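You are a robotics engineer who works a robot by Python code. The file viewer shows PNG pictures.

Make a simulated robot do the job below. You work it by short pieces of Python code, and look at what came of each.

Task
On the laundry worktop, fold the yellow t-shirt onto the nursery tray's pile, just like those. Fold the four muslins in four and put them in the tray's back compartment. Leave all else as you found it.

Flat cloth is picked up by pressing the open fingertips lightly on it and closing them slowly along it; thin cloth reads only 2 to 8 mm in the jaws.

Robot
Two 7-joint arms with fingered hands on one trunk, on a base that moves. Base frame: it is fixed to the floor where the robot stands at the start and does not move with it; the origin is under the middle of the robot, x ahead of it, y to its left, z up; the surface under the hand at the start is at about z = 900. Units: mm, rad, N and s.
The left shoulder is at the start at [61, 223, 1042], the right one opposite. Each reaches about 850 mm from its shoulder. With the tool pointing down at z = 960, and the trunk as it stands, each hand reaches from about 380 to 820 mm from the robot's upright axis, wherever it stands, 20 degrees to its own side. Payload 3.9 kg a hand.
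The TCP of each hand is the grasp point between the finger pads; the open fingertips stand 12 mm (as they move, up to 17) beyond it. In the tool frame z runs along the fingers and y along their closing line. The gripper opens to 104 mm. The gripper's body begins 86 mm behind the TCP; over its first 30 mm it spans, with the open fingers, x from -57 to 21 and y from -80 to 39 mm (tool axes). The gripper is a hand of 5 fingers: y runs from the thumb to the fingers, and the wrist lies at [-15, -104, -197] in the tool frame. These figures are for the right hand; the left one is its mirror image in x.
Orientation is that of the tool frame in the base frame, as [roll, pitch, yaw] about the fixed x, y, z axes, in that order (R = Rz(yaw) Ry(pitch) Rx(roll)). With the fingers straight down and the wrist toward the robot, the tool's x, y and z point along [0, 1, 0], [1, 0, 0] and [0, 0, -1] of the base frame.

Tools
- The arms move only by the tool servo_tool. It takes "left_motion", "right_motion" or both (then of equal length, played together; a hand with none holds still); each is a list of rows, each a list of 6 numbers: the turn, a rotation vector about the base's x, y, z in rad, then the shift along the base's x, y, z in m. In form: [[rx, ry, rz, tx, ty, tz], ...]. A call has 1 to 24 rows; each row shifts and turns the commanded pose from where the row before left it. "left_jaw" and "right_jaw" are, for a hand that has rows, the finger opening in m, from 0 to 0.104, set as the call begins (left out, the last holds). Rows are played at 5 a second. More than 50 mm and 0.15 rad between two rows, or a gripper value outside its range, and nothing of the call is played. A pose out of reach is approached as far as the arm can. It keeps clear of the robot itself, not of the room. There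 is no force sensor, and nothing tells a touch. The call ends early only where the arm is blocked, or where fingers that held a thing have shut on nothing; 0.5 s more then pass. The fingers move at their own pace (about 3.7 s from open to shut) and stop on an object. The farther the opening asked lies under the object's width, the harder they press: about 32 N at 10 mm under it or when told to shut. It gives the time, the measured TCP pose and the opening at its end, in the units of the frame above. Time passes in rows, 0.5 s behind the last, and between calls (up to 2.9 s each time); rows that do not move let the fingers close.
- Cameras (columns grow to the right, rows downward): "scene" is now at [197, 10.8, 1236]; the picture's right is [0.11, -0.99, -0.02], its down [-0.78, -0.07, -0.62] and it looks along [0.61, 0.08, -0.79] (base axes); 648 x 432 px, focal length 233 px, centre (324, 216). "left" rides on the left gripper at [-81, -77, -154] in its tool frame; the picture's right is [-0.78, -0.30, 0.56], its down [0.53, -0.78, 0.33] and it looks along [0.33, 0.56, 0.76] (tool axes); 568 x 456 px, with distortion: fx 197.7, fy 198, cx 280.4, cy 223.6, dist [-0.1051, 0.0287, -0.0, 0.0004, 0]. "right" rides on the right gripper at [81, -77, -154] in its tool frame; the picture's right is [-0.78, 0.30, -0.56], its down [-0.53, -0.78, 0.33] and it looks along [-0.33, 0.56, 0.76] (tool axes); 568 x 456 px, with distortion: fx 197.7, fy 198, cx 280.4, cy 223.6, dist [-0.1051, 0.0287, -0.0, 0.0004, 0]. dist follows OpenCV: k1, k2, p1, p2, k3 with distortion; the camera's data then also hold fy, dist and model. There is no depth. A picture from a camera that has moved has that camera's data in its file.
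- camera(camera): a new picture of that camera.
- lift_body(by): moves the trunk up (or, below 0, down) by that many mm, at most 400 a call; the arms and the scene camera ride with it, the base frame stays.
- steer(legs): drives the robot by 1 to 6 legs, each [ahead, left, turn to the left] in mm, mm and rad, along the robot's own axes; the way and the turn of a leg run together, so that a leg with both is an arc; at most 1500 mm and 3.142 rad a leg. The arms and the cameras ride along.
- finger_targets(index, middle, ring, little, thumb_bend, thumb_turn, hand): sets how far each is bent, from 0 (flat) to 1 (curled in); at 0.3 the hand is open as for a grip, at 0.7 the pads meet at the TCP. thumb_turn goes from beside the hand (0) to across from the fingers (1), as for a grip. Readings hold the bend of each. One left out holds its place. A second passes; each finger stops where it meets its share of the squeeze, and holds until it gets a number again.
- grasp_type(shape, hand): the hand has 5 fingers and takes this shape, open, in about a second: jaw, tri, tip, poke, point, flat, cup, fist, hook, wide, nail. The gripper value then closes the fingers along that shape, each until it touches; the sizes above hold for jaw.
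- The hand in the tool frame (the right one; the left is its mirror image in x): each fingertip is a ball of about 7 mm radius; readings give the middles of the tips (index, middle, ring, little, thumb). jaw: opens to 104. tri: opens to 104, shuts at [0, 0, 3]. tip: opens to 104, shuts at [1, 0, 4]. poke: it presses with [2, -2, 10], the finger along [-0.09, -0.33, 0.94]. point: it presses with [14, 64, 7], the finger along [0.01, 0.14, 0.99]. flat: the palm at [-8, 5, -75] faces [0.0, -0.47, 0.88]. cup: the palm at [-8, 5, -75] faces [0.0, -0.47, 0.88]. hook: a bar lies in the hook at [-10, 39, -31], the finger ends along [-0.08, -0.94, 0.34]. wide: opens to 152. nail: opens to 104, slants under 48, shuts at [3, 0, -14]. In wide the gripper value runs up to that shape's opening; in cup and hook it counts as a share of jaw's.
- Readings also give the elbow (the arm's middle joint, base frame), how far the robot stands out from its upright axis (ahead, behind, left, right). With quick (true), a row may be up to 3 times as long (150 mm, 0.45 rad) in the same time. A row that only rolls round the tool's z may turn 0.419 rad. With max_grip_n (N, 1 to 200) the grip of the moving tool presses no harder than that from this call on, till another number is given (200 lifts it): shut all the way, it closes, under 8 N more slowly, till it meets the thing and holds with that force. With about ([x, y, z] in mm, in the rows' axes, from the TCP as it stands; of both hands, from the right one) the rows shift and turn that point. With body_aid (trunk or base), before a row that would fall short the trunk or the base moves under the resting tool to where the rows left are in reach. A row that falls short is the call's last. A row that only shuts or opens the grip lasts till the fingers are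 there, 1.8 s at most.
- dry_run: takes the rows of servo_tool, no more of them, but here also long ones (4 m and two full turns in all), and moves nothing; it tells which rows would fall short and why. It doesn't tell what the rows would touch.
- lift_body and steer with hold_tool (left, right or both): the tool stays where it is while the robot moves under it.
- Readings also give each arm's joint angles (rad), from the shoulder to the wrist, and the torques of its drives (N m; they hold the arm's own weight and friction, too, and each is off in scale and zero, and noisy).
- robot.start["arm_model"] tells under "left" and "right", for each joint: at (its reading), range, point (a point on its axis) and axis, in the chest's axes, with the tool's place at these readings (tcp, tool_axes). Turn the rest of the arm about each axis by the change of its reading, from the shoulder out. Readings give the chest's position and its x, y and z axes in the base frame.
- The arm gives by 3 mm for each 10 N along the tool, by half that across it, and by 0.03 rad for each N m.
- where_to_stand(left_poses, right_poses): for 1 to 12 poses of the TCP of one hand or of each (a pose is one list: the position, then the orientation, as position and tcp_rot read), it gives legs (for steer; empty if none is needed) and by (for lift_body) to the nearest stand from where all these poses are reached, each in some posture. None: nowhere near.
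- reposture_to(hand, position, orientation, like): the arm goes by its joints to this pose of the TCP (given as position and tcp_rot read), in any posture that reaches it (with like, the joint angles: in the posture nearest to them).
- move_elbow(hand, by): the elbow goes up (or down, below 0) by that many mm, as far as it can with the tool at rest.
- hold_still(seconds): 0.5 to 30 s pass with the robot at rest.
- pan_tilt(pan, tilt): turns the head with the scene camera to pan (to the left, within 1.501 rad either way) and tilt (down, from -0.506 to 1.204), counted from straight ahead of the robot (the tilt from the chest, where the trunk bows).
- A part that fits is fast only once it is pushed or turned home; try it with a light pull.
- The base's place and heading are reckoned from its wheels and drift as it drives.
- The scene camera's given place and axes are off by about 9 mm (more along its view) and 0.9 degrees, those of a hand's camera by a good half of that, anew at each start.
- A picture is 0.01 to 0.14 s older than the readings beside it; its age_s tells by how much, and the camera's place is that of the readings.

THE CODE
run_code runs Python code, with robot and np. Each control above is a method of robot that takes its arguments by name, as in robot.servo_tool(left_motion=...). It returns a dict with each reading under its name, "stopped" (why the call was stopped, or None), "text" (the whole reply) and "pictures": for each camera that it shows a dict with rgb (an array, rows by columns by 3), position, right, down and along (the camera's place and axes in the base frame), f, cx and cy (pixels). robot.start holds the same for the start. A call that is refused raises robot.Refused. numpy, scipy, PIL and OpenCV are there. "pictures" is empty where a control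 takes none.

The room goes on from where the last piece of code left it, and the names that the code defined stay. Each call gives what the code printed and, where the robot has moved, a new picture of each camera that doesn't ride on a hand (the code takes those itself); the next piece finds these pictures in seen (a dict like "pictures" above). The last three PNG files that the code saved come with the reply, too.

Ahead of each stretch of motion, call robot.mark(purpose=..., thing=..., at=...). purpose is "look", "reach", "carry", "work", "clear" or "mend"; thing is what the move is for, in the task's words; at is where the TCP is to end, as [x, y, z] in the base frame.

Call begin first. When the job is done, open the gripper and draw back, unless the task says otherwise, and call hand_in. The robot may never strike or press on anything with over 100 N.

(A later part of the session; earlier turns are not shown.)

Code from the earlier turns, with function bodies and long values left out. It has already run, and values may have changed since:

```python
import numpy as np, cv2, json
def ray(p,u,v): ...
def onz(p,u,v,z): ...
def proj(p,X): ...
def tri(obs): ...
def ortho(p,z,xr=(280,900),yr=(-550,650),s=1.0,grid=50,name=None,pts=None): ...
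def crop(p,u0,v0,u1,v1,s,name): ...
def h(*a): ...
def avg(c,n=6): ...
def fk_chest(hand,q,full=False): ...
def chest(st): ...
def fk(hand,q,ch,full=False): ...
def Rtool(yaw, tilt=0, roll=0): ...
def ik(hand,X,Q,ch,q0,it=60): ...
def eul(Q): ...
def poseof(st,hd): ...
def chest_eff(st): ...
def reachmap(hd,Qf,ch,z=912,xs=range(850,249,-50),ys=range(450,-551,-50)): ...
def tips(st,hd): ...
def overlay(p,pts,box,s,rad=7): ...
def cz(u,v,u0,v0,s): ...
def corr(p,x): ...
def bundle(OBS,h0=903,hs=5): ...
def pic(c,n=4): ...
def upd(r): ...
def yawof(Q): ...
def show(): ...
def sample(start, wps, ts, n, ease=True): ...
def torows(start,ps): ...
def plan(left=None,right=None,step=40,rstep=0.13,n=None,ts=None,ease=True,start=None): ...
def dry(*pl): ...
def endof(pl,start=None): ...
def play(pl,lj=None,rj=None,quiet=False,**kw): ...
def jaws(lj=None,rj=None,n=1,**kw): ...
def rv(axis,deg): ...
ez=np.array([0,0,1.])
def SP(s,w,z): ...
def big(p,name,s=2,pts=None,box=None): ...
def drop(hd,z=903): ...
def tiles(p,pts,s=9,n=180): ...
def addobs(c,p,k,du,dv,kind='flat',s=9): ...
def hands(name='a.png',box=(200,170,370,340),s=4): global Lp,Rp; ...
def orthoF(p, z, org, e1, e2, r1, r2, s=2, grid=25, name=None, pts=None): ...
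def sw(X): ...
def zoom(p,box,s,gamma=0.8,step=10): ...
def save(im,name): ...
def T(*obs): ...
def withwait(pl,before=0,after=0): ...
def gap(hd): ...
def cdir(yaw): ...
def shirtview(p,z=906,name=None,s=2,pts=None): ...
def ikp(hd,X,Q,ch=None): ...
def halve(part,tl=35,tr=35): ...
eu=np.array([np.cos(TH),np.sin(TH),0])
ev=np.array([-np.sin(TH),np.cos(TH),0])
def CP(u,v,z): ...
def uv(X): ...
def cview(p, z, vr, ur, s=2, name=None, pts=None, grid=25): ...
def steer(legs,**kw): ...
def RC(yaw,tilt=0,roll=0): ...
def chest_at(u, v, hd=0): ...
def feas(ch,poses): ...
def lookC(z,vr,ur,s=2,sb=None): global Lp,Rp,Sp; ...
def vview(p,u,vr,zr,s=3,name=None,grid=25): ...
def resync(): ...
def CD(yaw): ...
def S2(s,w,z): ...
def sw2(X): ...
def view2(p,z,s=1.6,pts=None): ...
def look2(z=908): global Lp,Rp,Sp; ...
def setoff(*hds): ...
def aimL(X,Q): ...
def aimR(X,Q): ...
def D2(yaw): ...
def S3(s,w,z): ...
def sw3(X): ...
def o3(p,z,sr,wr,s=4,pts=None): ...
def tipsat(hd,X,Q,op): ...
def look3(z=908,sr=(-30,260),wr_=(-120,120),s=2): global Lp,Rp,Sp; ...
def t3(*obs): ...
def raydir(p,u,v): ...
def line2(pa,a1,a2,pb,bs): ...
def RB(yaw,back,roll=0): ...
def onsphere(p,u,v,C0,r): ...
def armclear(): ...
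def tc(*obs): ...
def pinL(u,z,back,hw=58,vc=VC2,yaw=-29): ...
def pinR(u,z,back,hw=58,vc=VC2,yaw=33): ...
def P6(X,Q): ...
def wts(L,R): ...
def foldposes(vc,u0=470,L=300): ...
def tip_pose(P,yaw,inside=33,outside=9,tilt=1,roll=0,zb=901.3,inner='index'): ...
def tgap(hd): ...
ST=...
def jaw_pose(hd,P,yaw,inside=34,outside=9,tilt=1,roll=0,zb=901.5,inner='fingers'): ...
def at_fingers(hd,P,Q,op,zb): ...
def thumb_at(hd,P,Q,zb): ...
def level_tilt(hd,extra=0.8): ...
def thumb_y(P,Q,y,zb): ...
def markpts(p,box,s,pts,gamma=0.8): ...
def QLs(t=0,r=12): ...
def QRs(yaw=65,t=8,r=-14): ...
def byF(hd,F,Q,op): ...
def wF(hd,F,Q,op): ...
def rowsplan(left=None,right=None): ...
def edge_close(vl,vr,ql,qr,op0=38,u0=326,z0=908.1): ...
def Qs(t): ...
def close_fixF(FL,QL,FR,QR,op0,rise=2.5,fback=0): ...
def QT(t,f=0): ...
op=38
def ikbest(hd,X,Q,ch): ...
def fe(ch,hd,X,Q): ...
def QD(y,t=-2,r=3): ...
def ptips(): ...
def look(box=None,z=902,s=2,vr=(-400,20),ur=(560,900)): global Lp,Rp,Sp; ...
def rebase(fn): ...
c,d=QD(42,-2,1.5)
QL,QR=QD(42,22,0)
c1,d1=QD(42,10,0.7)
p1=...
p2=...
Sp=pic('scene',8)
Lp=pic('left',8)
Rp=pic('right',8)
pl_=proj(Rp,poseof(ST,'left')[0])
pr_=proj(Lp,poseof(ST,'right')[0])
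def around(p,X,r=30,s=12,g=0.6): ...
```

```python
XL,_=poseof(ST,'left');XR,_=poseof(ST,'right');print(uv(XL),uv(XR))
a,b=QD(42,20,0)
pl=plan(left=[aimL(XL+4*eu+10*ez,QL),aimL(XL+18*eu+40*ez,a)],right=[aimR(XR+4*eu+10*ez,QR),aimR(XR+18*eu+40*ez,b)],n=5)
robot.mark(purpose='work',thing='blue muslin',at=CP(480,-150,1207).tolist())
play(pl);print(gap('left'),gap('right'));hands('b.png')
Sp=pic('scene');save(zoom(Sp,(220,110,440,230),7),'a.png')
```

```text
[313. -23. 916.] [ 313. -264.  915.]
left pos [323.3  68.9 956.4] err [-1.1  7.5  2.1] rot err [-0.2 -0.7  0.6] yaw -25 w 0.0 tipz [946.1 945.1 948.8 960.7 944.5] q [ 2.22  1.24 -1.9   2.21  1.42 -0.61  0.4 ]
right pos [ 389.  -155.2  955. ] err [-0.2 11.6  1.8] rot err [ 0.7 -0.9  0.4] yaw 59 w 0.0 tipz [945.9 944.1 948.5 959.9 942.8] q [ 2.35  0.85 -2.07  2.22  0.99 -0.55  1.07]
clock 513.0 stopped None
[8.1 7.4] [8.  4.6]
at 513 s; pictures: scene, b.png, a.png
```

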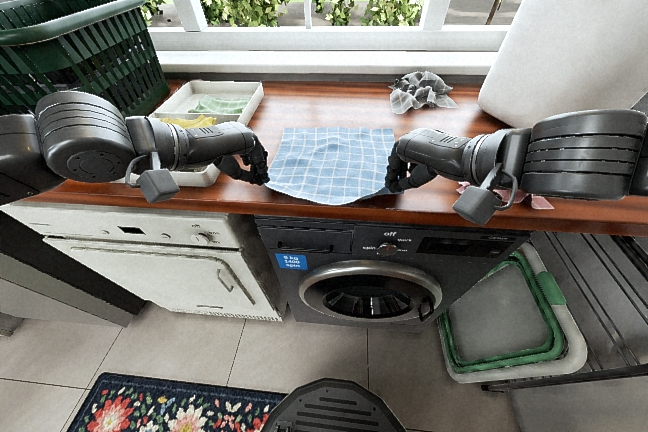

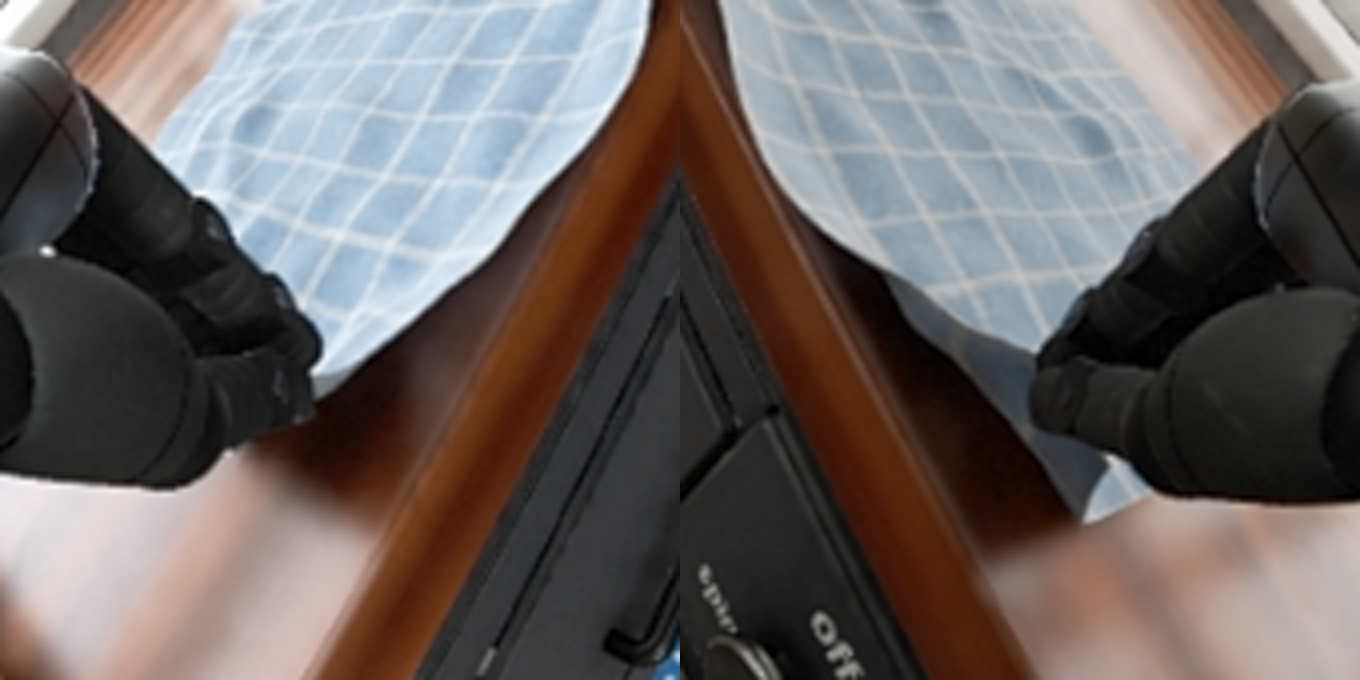

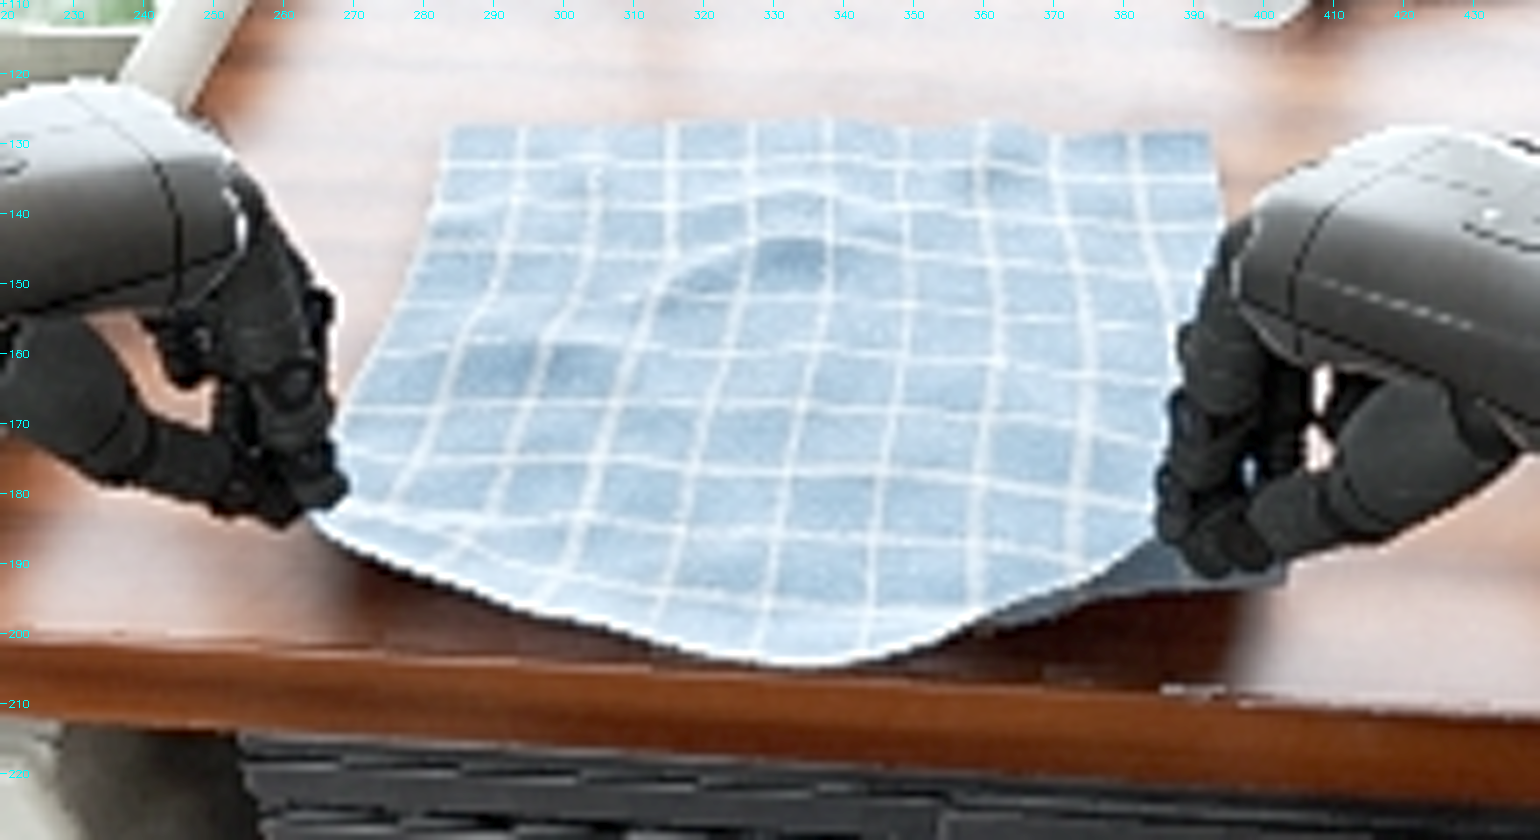

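```python
def base_uv(): 
    b=np.r_[ST['robot x, y, heading'][:2],0];return np.array([b@eu,b@ev])
def pair(cu,cv,ang,z,sep=258):
    a=np.radians(ang);d=np.array([-np.sin(a),np.cos(a)])*sep/2
    return CP(cu+d[0],cv+d[1],z),CP(cu-d[0],cv-d[1],z)
def pw(items,shift=(0,0)):
    L=[];R=[]
    for cu,cv,ang,z,sep,yl,tl,yr,tr in items:
        a,b=pair(cu+shift[0],cv+shift[1],ang,z,sep);L.append(aimL(a,RC(yl,tl)));R.append(aimR(b,RC(yr,tr)))
    return dict(left=L,right=R)
bu,bv=base_uv()
up1=[(510,45,10,1060,254,-28,20,44,20),(536,15,45,1215,258,0,20,48,20)]
for name,rest in [('A',[(536,-30,90,1212,258,30,18,50,18),(536,140,90,1052,258,40,10,55,10),(536,-20,90,922,258,48,18,62,18)]),
                  ('A2',[(536,0,90,1212,258,25,20,47,20),(536,170,90,1052,258,35,10,48,14),(536,10,90,922,258,48,18,62,18)]),
                  ('B',[(536,50,90,1212,258,25,20,42,22),(536,-120,90,1052,258,35,10,55,10),(536,40,90,922,258,55,0,65,0)])]:
    pl=plan(**pw(up1+rest,(bu,bv)),step=40);print(name);dry(pl)
```

```text
A
DRY 24 rows: every row is in reach
A2
DRY 24 rows: every row is in reach
B
DRY 24 rows: left hand would fall short: row 17, 18 (row 17: the arm would meet the robot's body; short by 14.0 mm and 0.017 rad; another posture of the arm reaches the last pose; with body_aid the robot looks for a place from which the rows are in reach)
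at 513 s; pictures: scene
```

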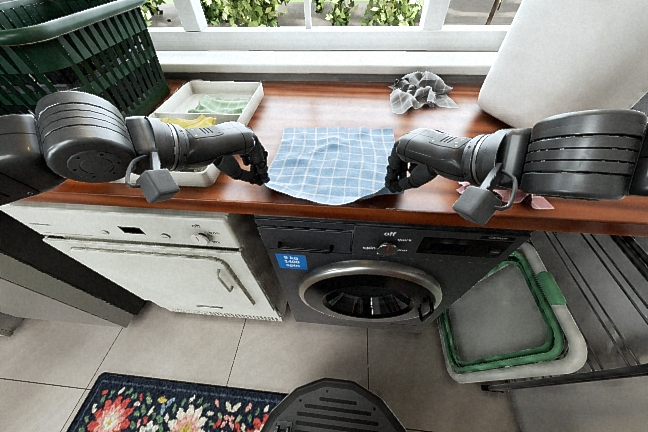

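```python
up1=[(555,45,8,1070,254,-28,20,44,20),(545,15,45,1218,256,0,20,48,20)]
pl=plan(**pw(up1,(bu,bv)),step=26)
if dry(pl):
    play(pl);print(gap('left'),gap('right'))
    Lp=pic('left');Rp=pic('right')
    save(np.hstack([zoom(Lp,(0,0,568,456),1.5,step=50),zoom(Rp,(0,0,568,456),1.5,step=50)]),'b.png')
```

```text
DRY 16 rows: every row is in reach
left pos [ 311.7   -4.3 1218.2] err [-0.3  8.6  1.9] rot err [ 0.1 -0.7  0.6] yaw 17 w 0.0 tipz [1207.9 1206.9 1210.5 1222.3 1206.7] q [ 2.66  0.62 -1.5   1.88  1.49 -1.62  1.26]
right pos [ 533.4 -120.7 1217.8] err [ 0.2 11.4  1.6] rot err [ 0.6 -0.7  0.1] yaw 65 w 0.0 tipz [1208.5 1206.9 1211.3 1222.7 1205.6] q [ 2.4   0.45 -1.69  1.03  2.21 -1.02 -0.23]
clock 516.7 stopped None
[7.2 6.5] [9.3 3.6]
at 518 s; pictures: scene, b.png
```

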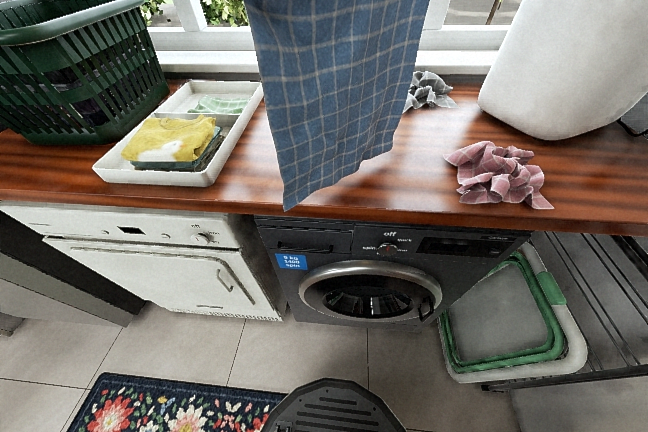

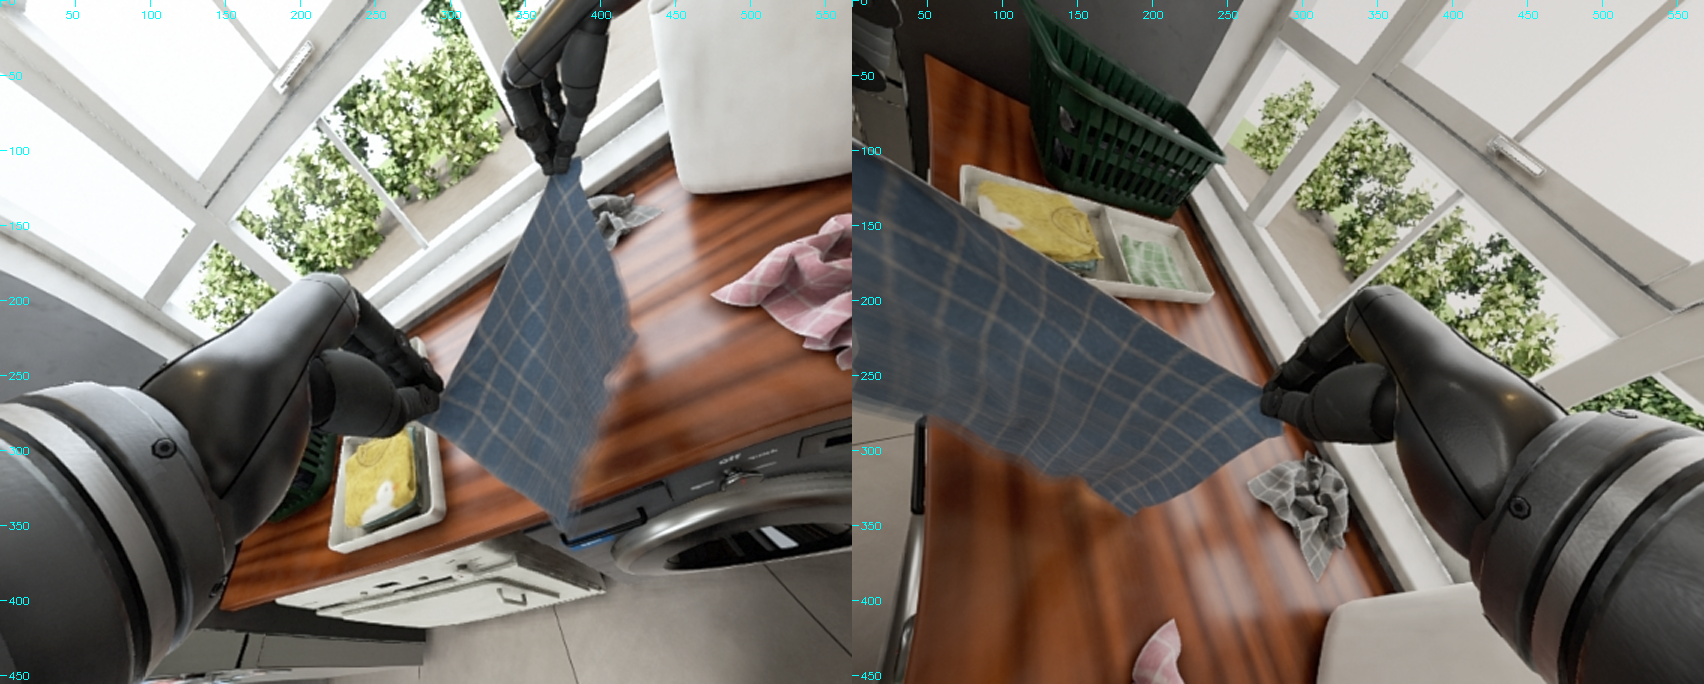

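```python
pl=plan(**pw([(543,10,55,1216,250,6,20,48,20)],(bu,bv)),n=2);play(pl,quiet=True)
rebase(lambda: steer([[105,48,0.012]]))
bu,bv=base_uv();print(gap('left'),gap('right'))
pl=plan(**pw([(538,-2,72,1214,250,16,20,48,20),(536,-10,90,1210,250,26,20,48,20)],(bu,bv)),step=20)
if dry(pl):
    play(pl);setoff();print(gap('left'),gap('right'),uv(poseof(ST,'left')[0]),uv(poseof(ST,'right')[0]))
    r=robot.hold_still(seconds=0.5);upd(r)
    Sp=pic('scene');Lp=pic('left');Rp=pic('right')
    save(np.hstack([zoom(Lp,(0,0,568,456),1.5,step=50),zoom(Rp,(0,0,568,456),1.5,step=50)]),'b.png')
```

```text
base [ -94.2   -232.7      0.275] -> [  -8.9   -153.9      0.296] None
left pos [ 388.4   50.5 1217.8] err [1.7 3.  3.5] rot err [ 0.4 -0.8  0.3] yaw 24 w 0.0 tipz [1207.5 1206.5 1210.1 1222.  1206.3] q [ 2.74  0.52 -1.48  1.89  1.54 -1.74  1.44]
right pos [ 623.1  -20.2 1217.2] err [1.6 3.8 3. ] rot err [ 0.7 -0.8 -0.3] yaw 66 w 0.0 tipz [1207.9 1206.3 1210.7 1222.1 1205. ] q [ 2.44  0.45 -1.69  1.08  2.18 -1.   -0.17]
clock 521.6 stopped None
OFF {'left': array([-1.5, -4.6, -1.7]), 'right': array([-4.5,  0.2, -1.8])} base [ -52. -145.    0.]
[7.2 6.5] [9.3 3.6]
DRY 6 rows: every row is in reach
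left pos [ 390.7  -47.4 1210.1] err [4.2 3.9 1.8] rot err [ 0.9 -0.5  0.4] yaw 43 w 0.0 tipz [1199.8 1198.9 1202.6 1214.5 1198.6] q [ 2.82  0.08 -1.54  1.62  1.64 -1.98  1.79]
right pos [ 625.4   28.3 1209.5] err [2.2 3.9 1.3] rot err [ 0.8 -0.8 -0. ] yaw 65 w 0.0 tipz [1200.2 1198.6 1203.  1214.4 1197.3] q [ 2.41  0.33 -1.69  1.    2.14 -0.96 -0.12]
clock 523.6 stopped None
OFF {'left': array([-4.2, -3.9, -1.8]), 'right': array([-2.2, -3.9, -1.3])}
[7.2 6.5] [9.3 3.6] [ 361. -156. 1210.] [ 608. -150. 1210.]
at 526 s; pictures: scene, b.png
```

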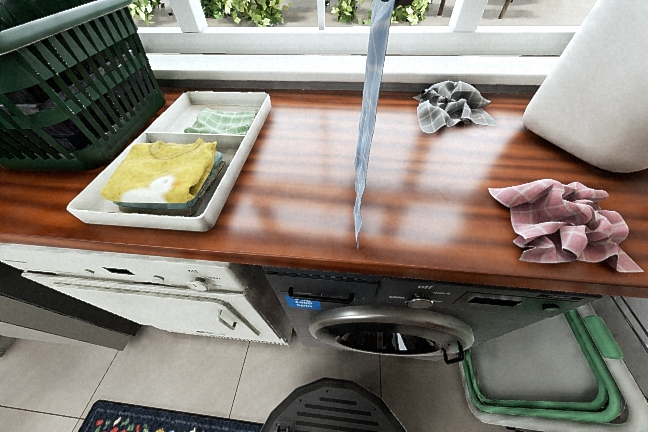

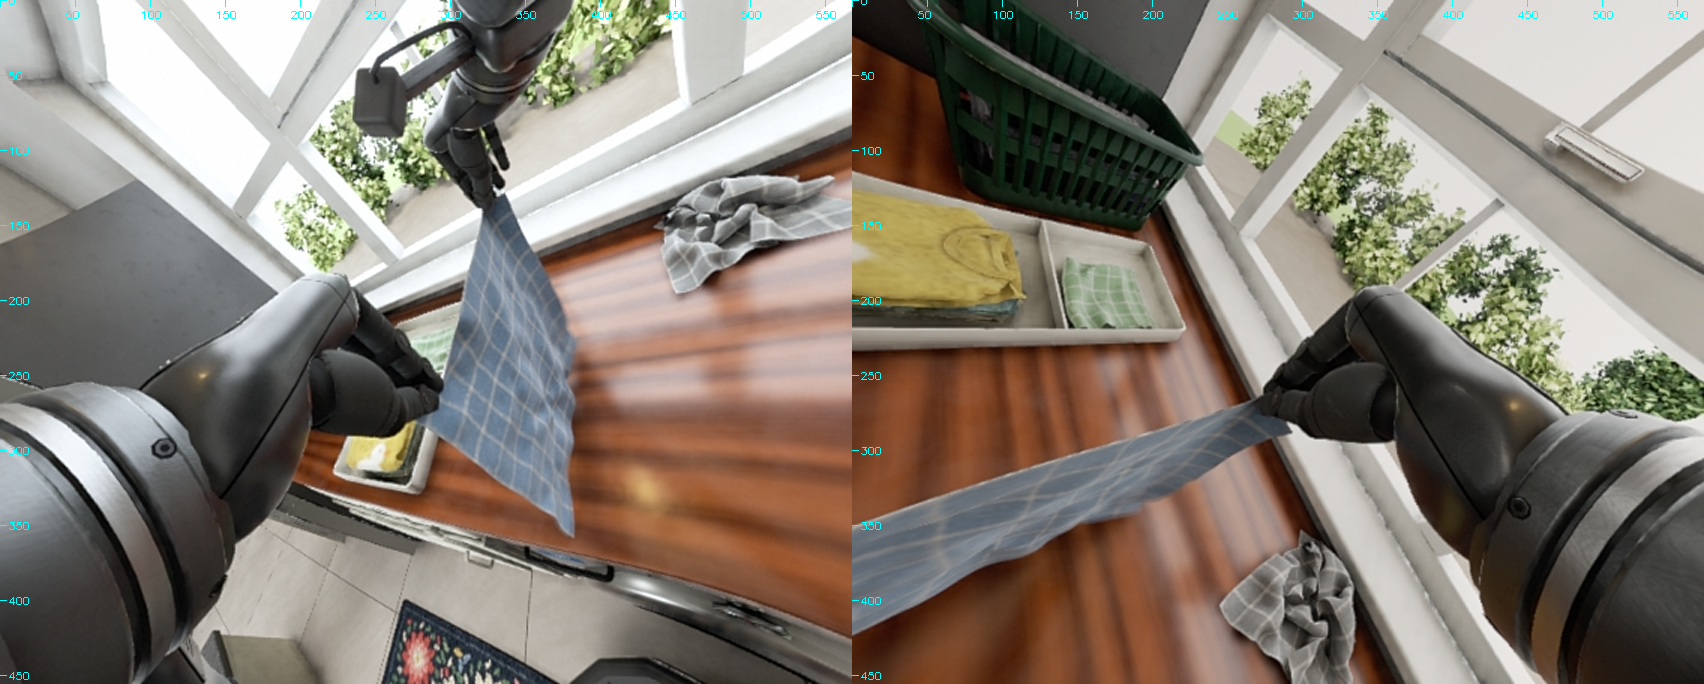

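```python
print(tc((Sp,357,248),(Lp,382,358)))
cu=485
items=[(cu,-135,90,1188,248,27,19,48,19),(cu,-65,90,1125,248,32,14,48,16),(cu,15,90,1052,248,36,10,49,14)]
pl=plan(**pw(items),step=22)
if dry(pl):
    robot.mark(purpose='work',thing='blue muslin',at=CP(cu,-145,922).tolist())
    play(pl);print(gap('left'),gap('right'),uv(poseof(ST,'left')[0]),uv(poseof(ST,'right')[0]))
    Sp=pic('scene');Lp=pic('left');Rp=pic('right')
    save(np.hstack([zoom(Lp,(0,0,568,456),1.5,step=50),zoom(Rp,(0,0,568,456),1.5,step=50)]),'b.png')
    save(np.hstack([cview(p,902,(-230,70),(300,680),s=1.8) for p in (Sp,Lp,Rp)]),'c.png')
```

```text
([335.0, -152.0, 915.0], array([3.8, 3.8]))
DRY 13 rows: every row is in reach
left pos [ 340.6  119.3 1051.4] err [2.9 6.3 1.2] rot err [ 1.  -0.4  0.2] yaw 53 w 0.0 tipz [1040.5 1039.7 1044.  1056.  1040.3] q [ 2.69  0.59 -1.77  2.26  1.66 -1.85  2.09]
right pos [ 579.3  188.2 1052.7] err [1.8 4.7 2. ] rot err [ 0.5 -0.9 -0.2] yaw 65 w 0.0 tipz [1042.7 1041.7 1046.3 1058.  1040.7] q [ 2.2  -0.01 -1.75  0.96  1.89 -0.78  0.15]
clock 529.3 stopped None
[6.5 5.8] [9.3 3.6] [ 360.   18. 1051.] [ 609.   16. 1053.]
at 529 s; pictures: scene, b.png, c.png
```

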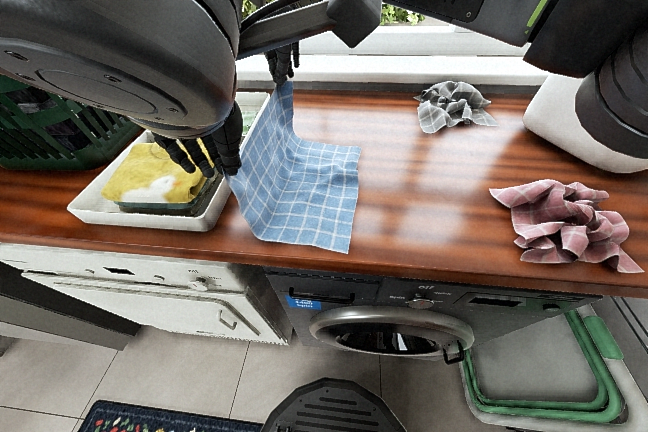

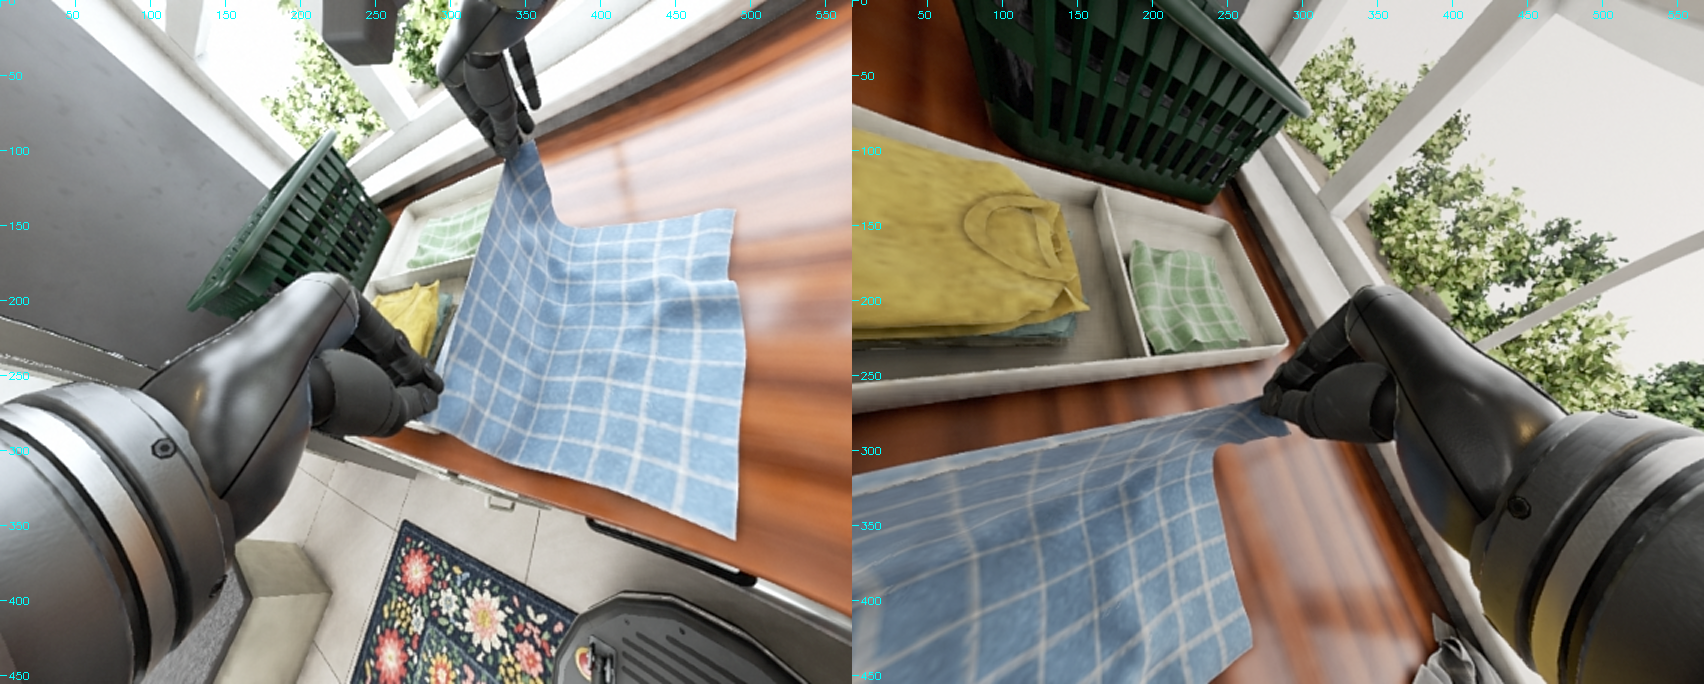

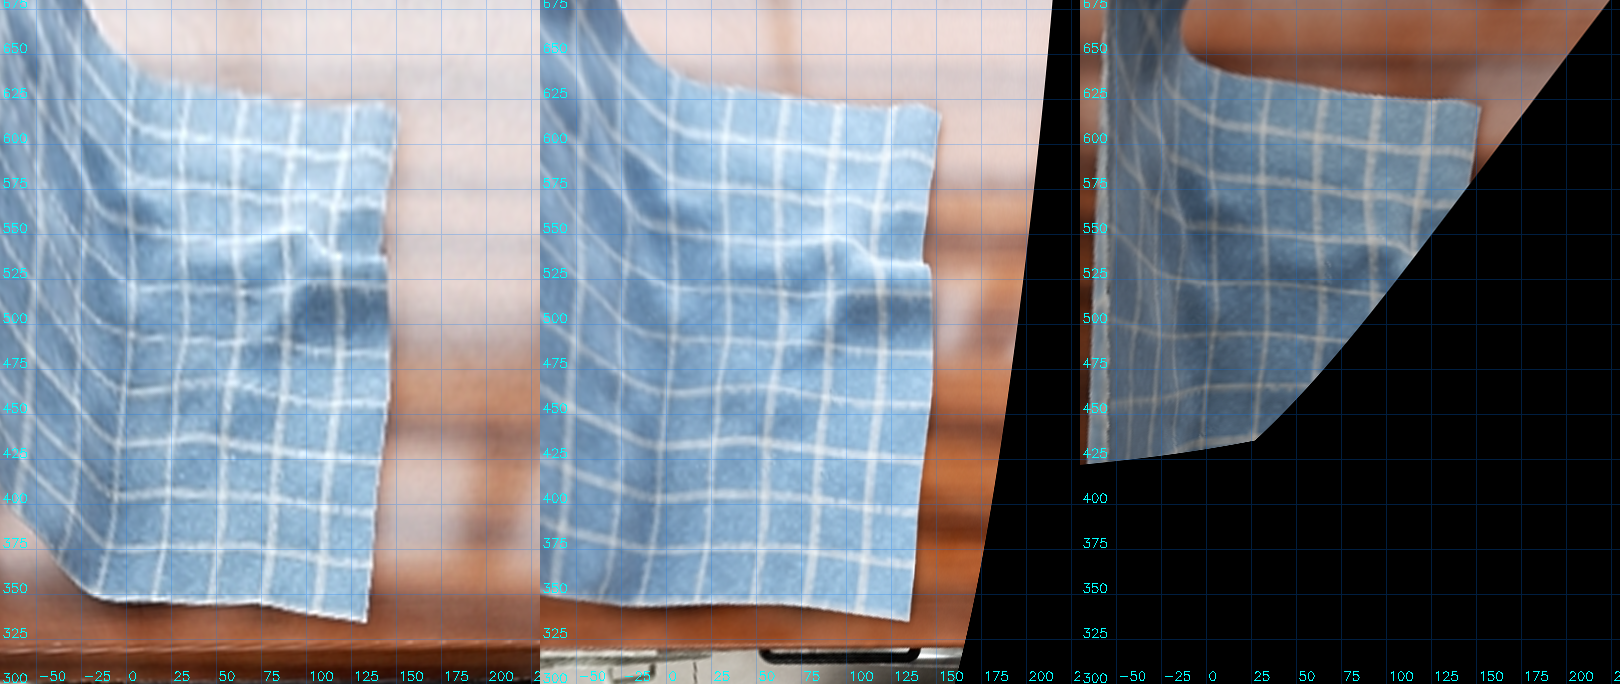

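```python
L=[aimL(CP(358,-45,1018),RC(38,12)),aimL(CP(355,-95,968),RC(40,15)),aimL(CP(353,-118,935),RC(42,18))]
R=[aimR(CP(606,-55,1018),RC(54,15)),aimR(CP(603,-110,968),RC(60,17)),aimR(CP(601,-135,935),RC(64,18))]
pl=plan(left=L,right=R,step=22)
if dry(pl):
    play(pl);print(gap('left'),gap('right'),uv(poseof(ST,'left')[0]),uv(poseof(ST,'right')[0]))
    Sp=pic('scene');Lp=pic('left');Rp=pic('right')
    save(np.hstack([zoom(Lp,(140,20,460,340),2.5,step=20),zoom(Rp,(20,130,340,450),2.5,step=20)]),'b.png')
    save(np.hstack([cview(p,904,(-230,70),(300,680),s=1.8) for p in (Sp,Lp,Rp)]),'c.png')
```

```text
DRY 11 rows: every row is in reach
left pos [371.3 -12.  935.4] err [3.5 4.8 2.2] rot err [ 0.9 -0.4  0.4] yaw 59 w 0.0 tipz [925.  924.  927.8 939.8 923.8] q [ 2.45 -0.07 -1.86  2.09  1.64 -1.89  2.69]
right pos [614.9  41.6 936.3] err [2.5 4.2 2.6] rot err [ 1.1 -0.6 -0.3] yaw 80 w 0.0 tipz [926.8 925.3 929.8 941.3 924.2] q [ 1.84  0.5  -1.54  1.36  1.92 -0.7  -0.37]
clock 532.9 stopped None
[6.5 5.8] [9.3 3.6] [ 353. -117.  935.] [ 601. -135.  936.]
at 533 s; pictures: scene, b.png, c.png
```

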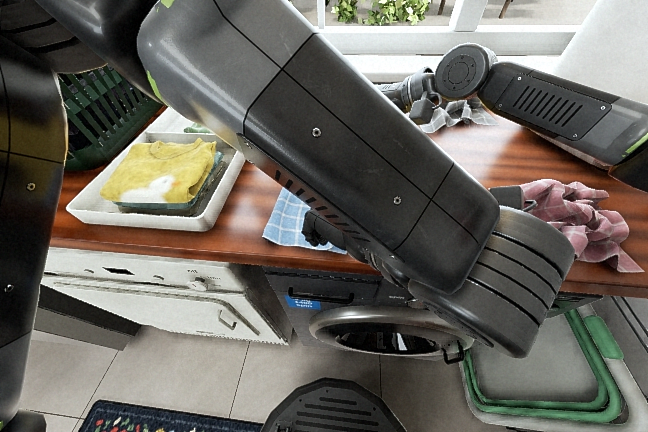

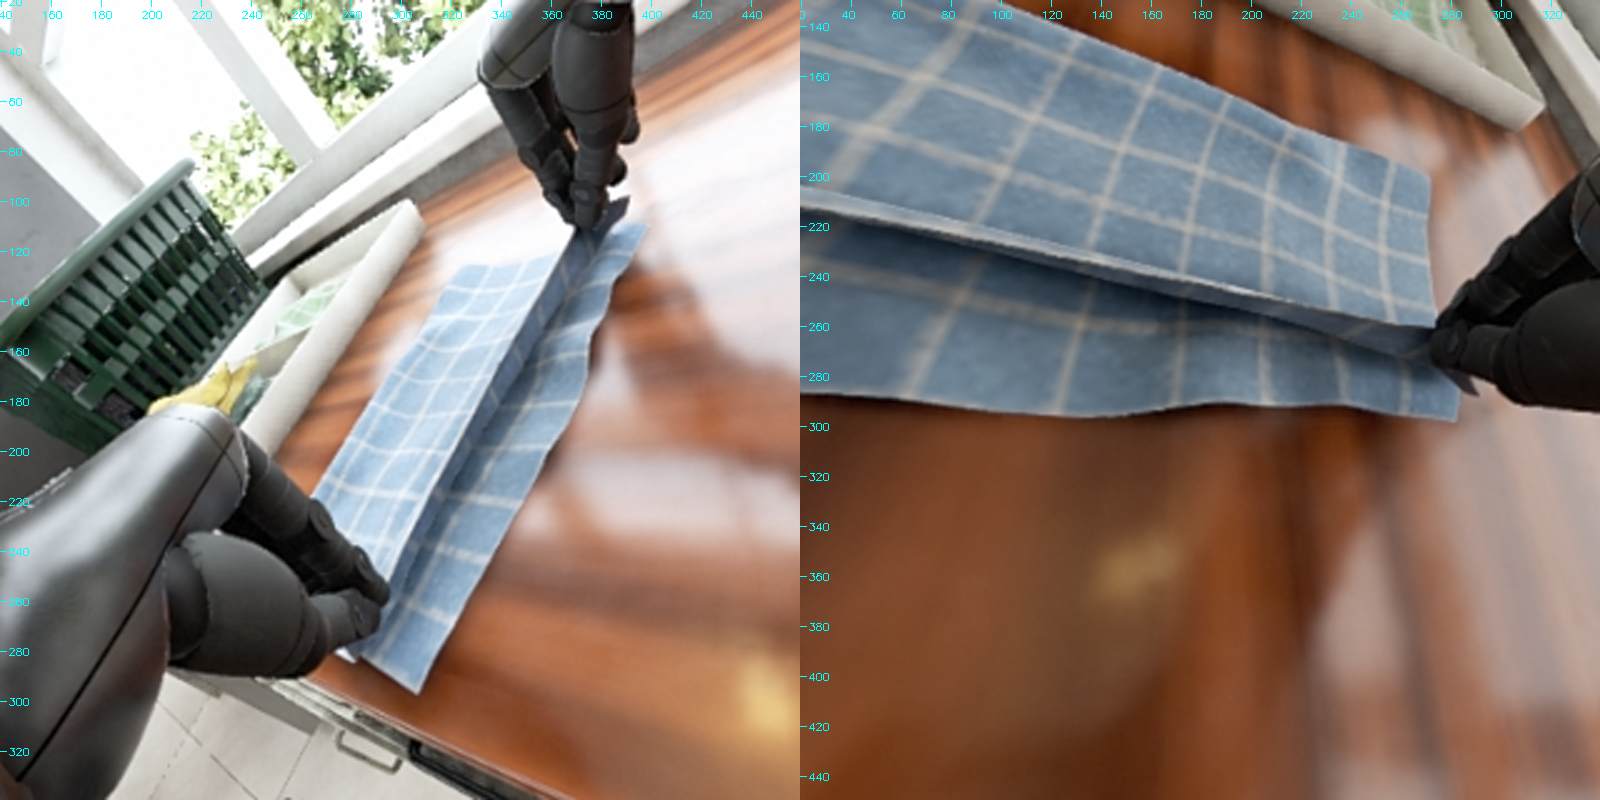

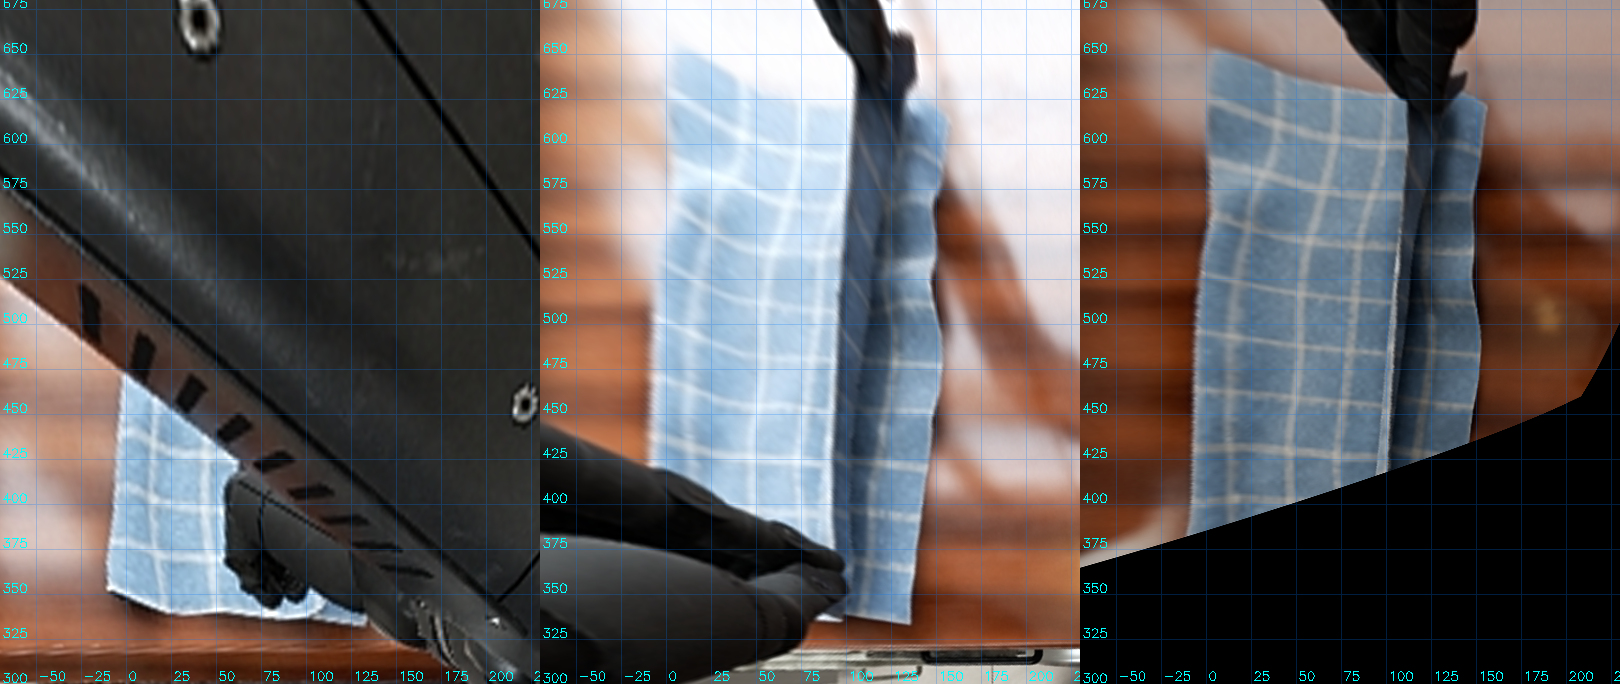

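```python
qa,qb=RC(43,20),RC(64,20)
p1=plan(left=[aimL(CP(353,-127,920),qa)],right=[aimR(CP(600,-144,920),qb)],n=2)
play(p1,quiet=True)
L=[];R=[]
for dv,z in [(-1,920),(-3,921),(-6,923),(-9,926),(-12,933),(-14,948),(-12,975),(-5,1000)]:
    L.append(aimL(CP(353,-127+dv,z),qa));R.append(aimR(CP(600,-144+dv,z),qb))
p2=rowsplan(L,R)
robot.mark(purpose='clear',thing='blue muslin',at=CP(480,-140,1000).tolist())
if dry(p2):
    play(p2,lj=30,rj=30)
    Sp=pic('scene');Lp=pic('left');Rp=pic('right')
    save(np.hstack([zoom(Lp,(140,60,460,380),2.5,step=20),zoom(Rp,(20,130,340,450),2.5,step=20)]),'b.png')
    save(np.hstack([cview(p,904,(-230,70),(300,680),s=1.8) for p in (Sp,Lp,Rp)]),'c.png')
```

```text
DRY 8 rows: every row is in reach
left pos [ 375.3  -25.4 1000.2] err [3.5 4.8 2. ] rot err [ 0.9 -0.2  0.1] yaw 59 w 32.0 tipz [ 997.2  997.7 1001.6 1013.5  982.7] q [ 2.5  -0.05 -1.72  1.98  1.69 -2.03  2.56]
right pos [ 618.4   28.7 1000.5] err [2.9 5.  1.8] rot err [ 0.9 -0.4  0. ] yaw 81 w 26.0 tipz [ 998.   997.7 1001.7 1013.7  981.3] q [ 1.94  0.52 -1.5   1.33  2.01 -0.79 -0.39]
clock 535.9 stopped None
at 536 s; pictures: scene, b.png, c.png
```

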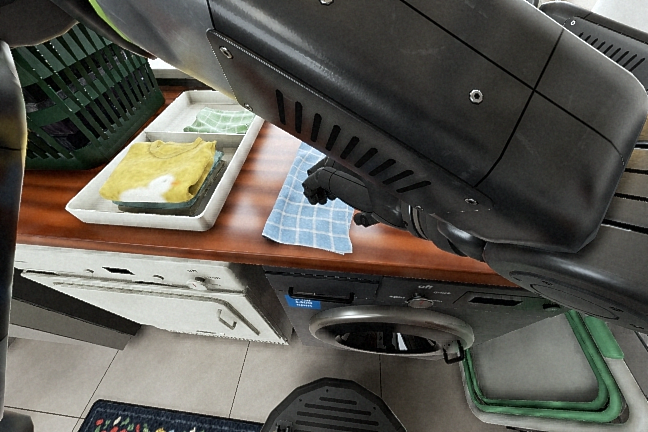

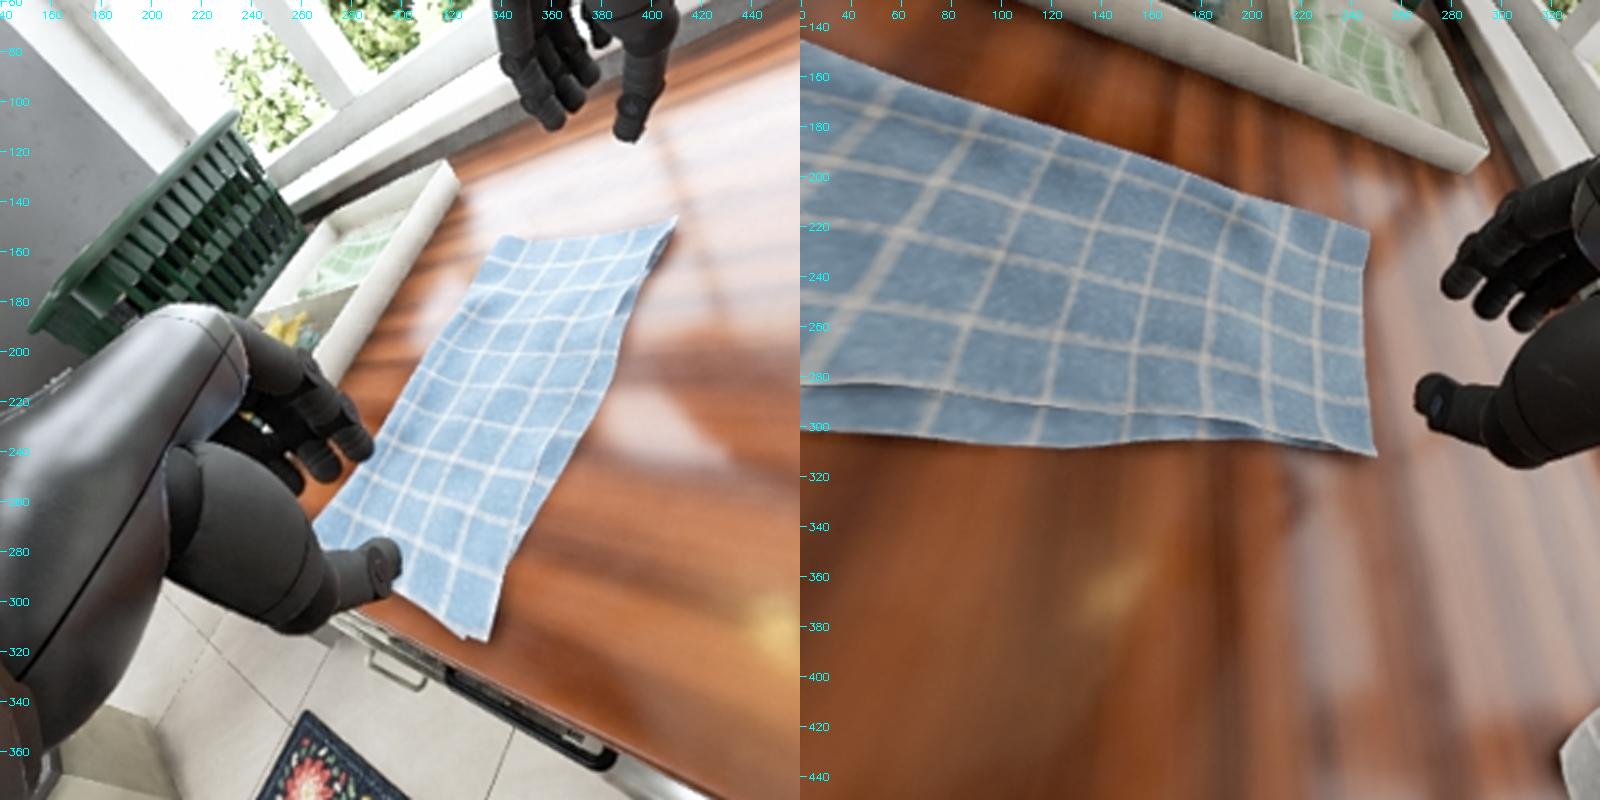

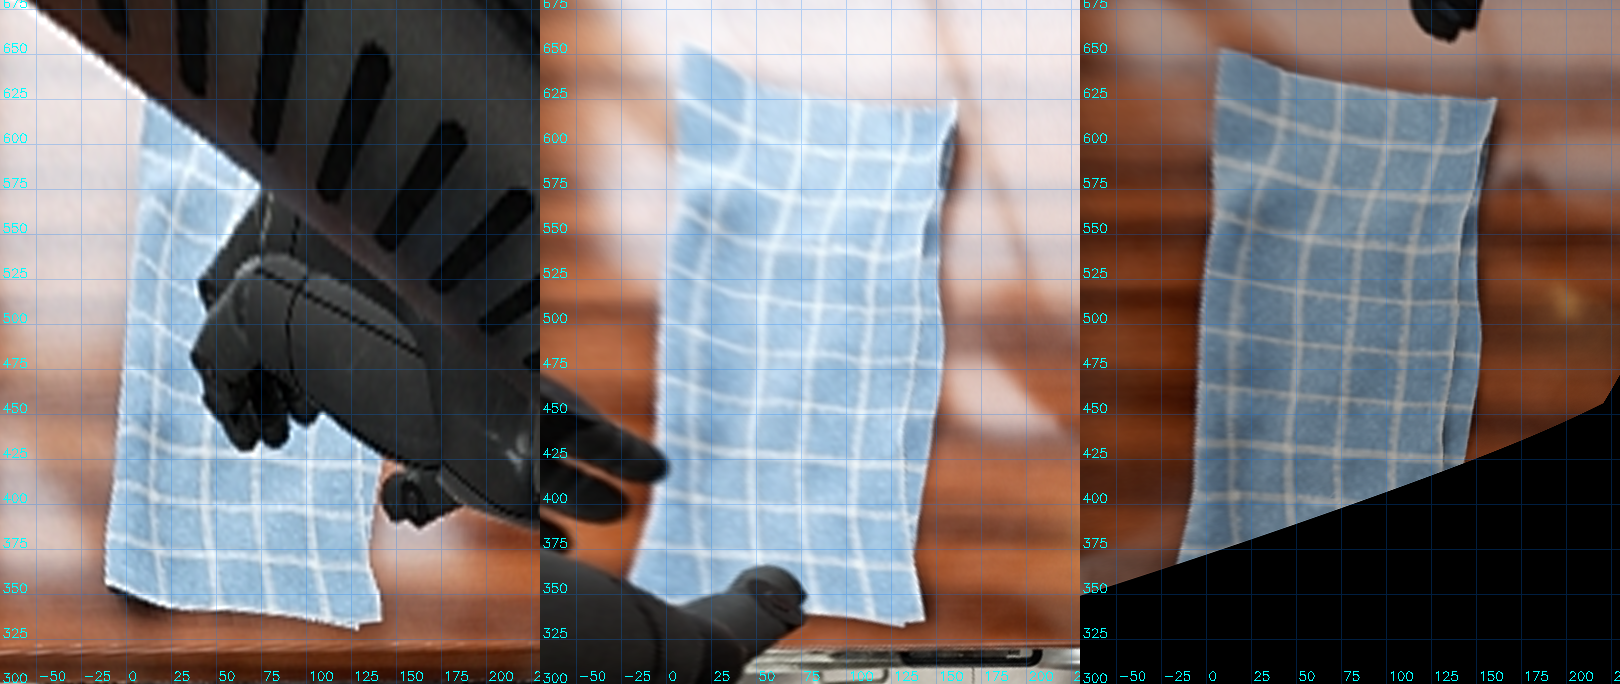

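```python
robot.mark(purpose='reach',thing='blue muslin',at=CP(345,-62,915).tolist())
steer([[-102,82,-0.008]]);setoff();print(base_uv(),uv(poseof(ST,'left')[0]),uv(poseof(ST,'right')[0]))
op=38;c,d=QD(42,-3,0)
pl=plan(left=[aimL(CP(310,10,990),RC(0,8)),wF('left',(368,-8,945),c,op)],right=[aimR(CP(440,-125,990),RC(52,8)),wF('right',(358,-116,945),d,op)],step=32)
if dry(pl):
    play(pl,lj=op,rj=op);setoff();ptips();look(vr=(-230,90),ur=(290,680),z=904)
```

```text
base [  -9.    -153.9      0.296] -> [-125.2   -107.8      0.287] None
left pos [257.   19.9 999.9] err [0.3 7.5 1.7] rot err [ 0.9 -0.2  0.1] yaw 59 w 32.0 tipz [ 996.9  997.4 1001.3 1013.2  982.4] q [ 2.47 -0.04 -1.76  1.95  1.65 -2.01  2.52]
right pos [ 501.5   71.8 1000.5] err [0.7 7.6 1.8] rot err [ 0.9 -0.5 -0.2] yaw 80 w 26.0 tipz [ 998.   997.7 1001.7 1013.7  981.3] q [ 1.9   0.48 -1.48  1.23  2.03 -0.81 -0.46]
clock 537.9 stopped None
OFF {'left': array([-0.3, -7.5, -1.7]), 'right': array([-0.7, -7.6, -1.8])}
[-150.66108496  -67.80204626] [ 252.  -54. 1000.] [ 501.  -74. 1000.]
DRY 15 rows: every row is in reach
left pos [330.9 106.5 950. ] err [0.4 8.3 1.5] rot err [-0.3 -0.7 -0.1] yaw -26 w 39.2 tipz [937.5 938.3 942.2 954.1 940.7] q [ 2.2   0.71 -1.78  1.92  1.62 -1.    0.53]
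right pos [359.8 -30.3 950.4] err [-0.1  7.6  2. ] rot err [ 0.7 -0.8 -0.1] yaw 58 w 33.6 tipz [939.3 938.2 942.3 954.7 940.8] q [ 2.24  0.69 -1.82  1.96  1.61 -0.97  0.59]
clock 542.0 stopped None
OFF {'left': array([-0.4, -8.3, -1.5]), 'right': array([ 0.1, -7.6, -2. ])}
left [[362.6, -13.5, 944.5], [373.5, -0.6, 945.3], [385.9, 10.9, 949.2], [398.6, 20.5, 961.1], [327.4, 25.5, 947.7]]
right [[351.5, -108.9, 946.3], [362.6, -122.7, 945.2], [374.7, -132.9, 949.3], [387.5, -143.6, 961.7], [315.6, -149.3, 947.8]]
at 542 s; pictures: scene, b.png, c.png
```

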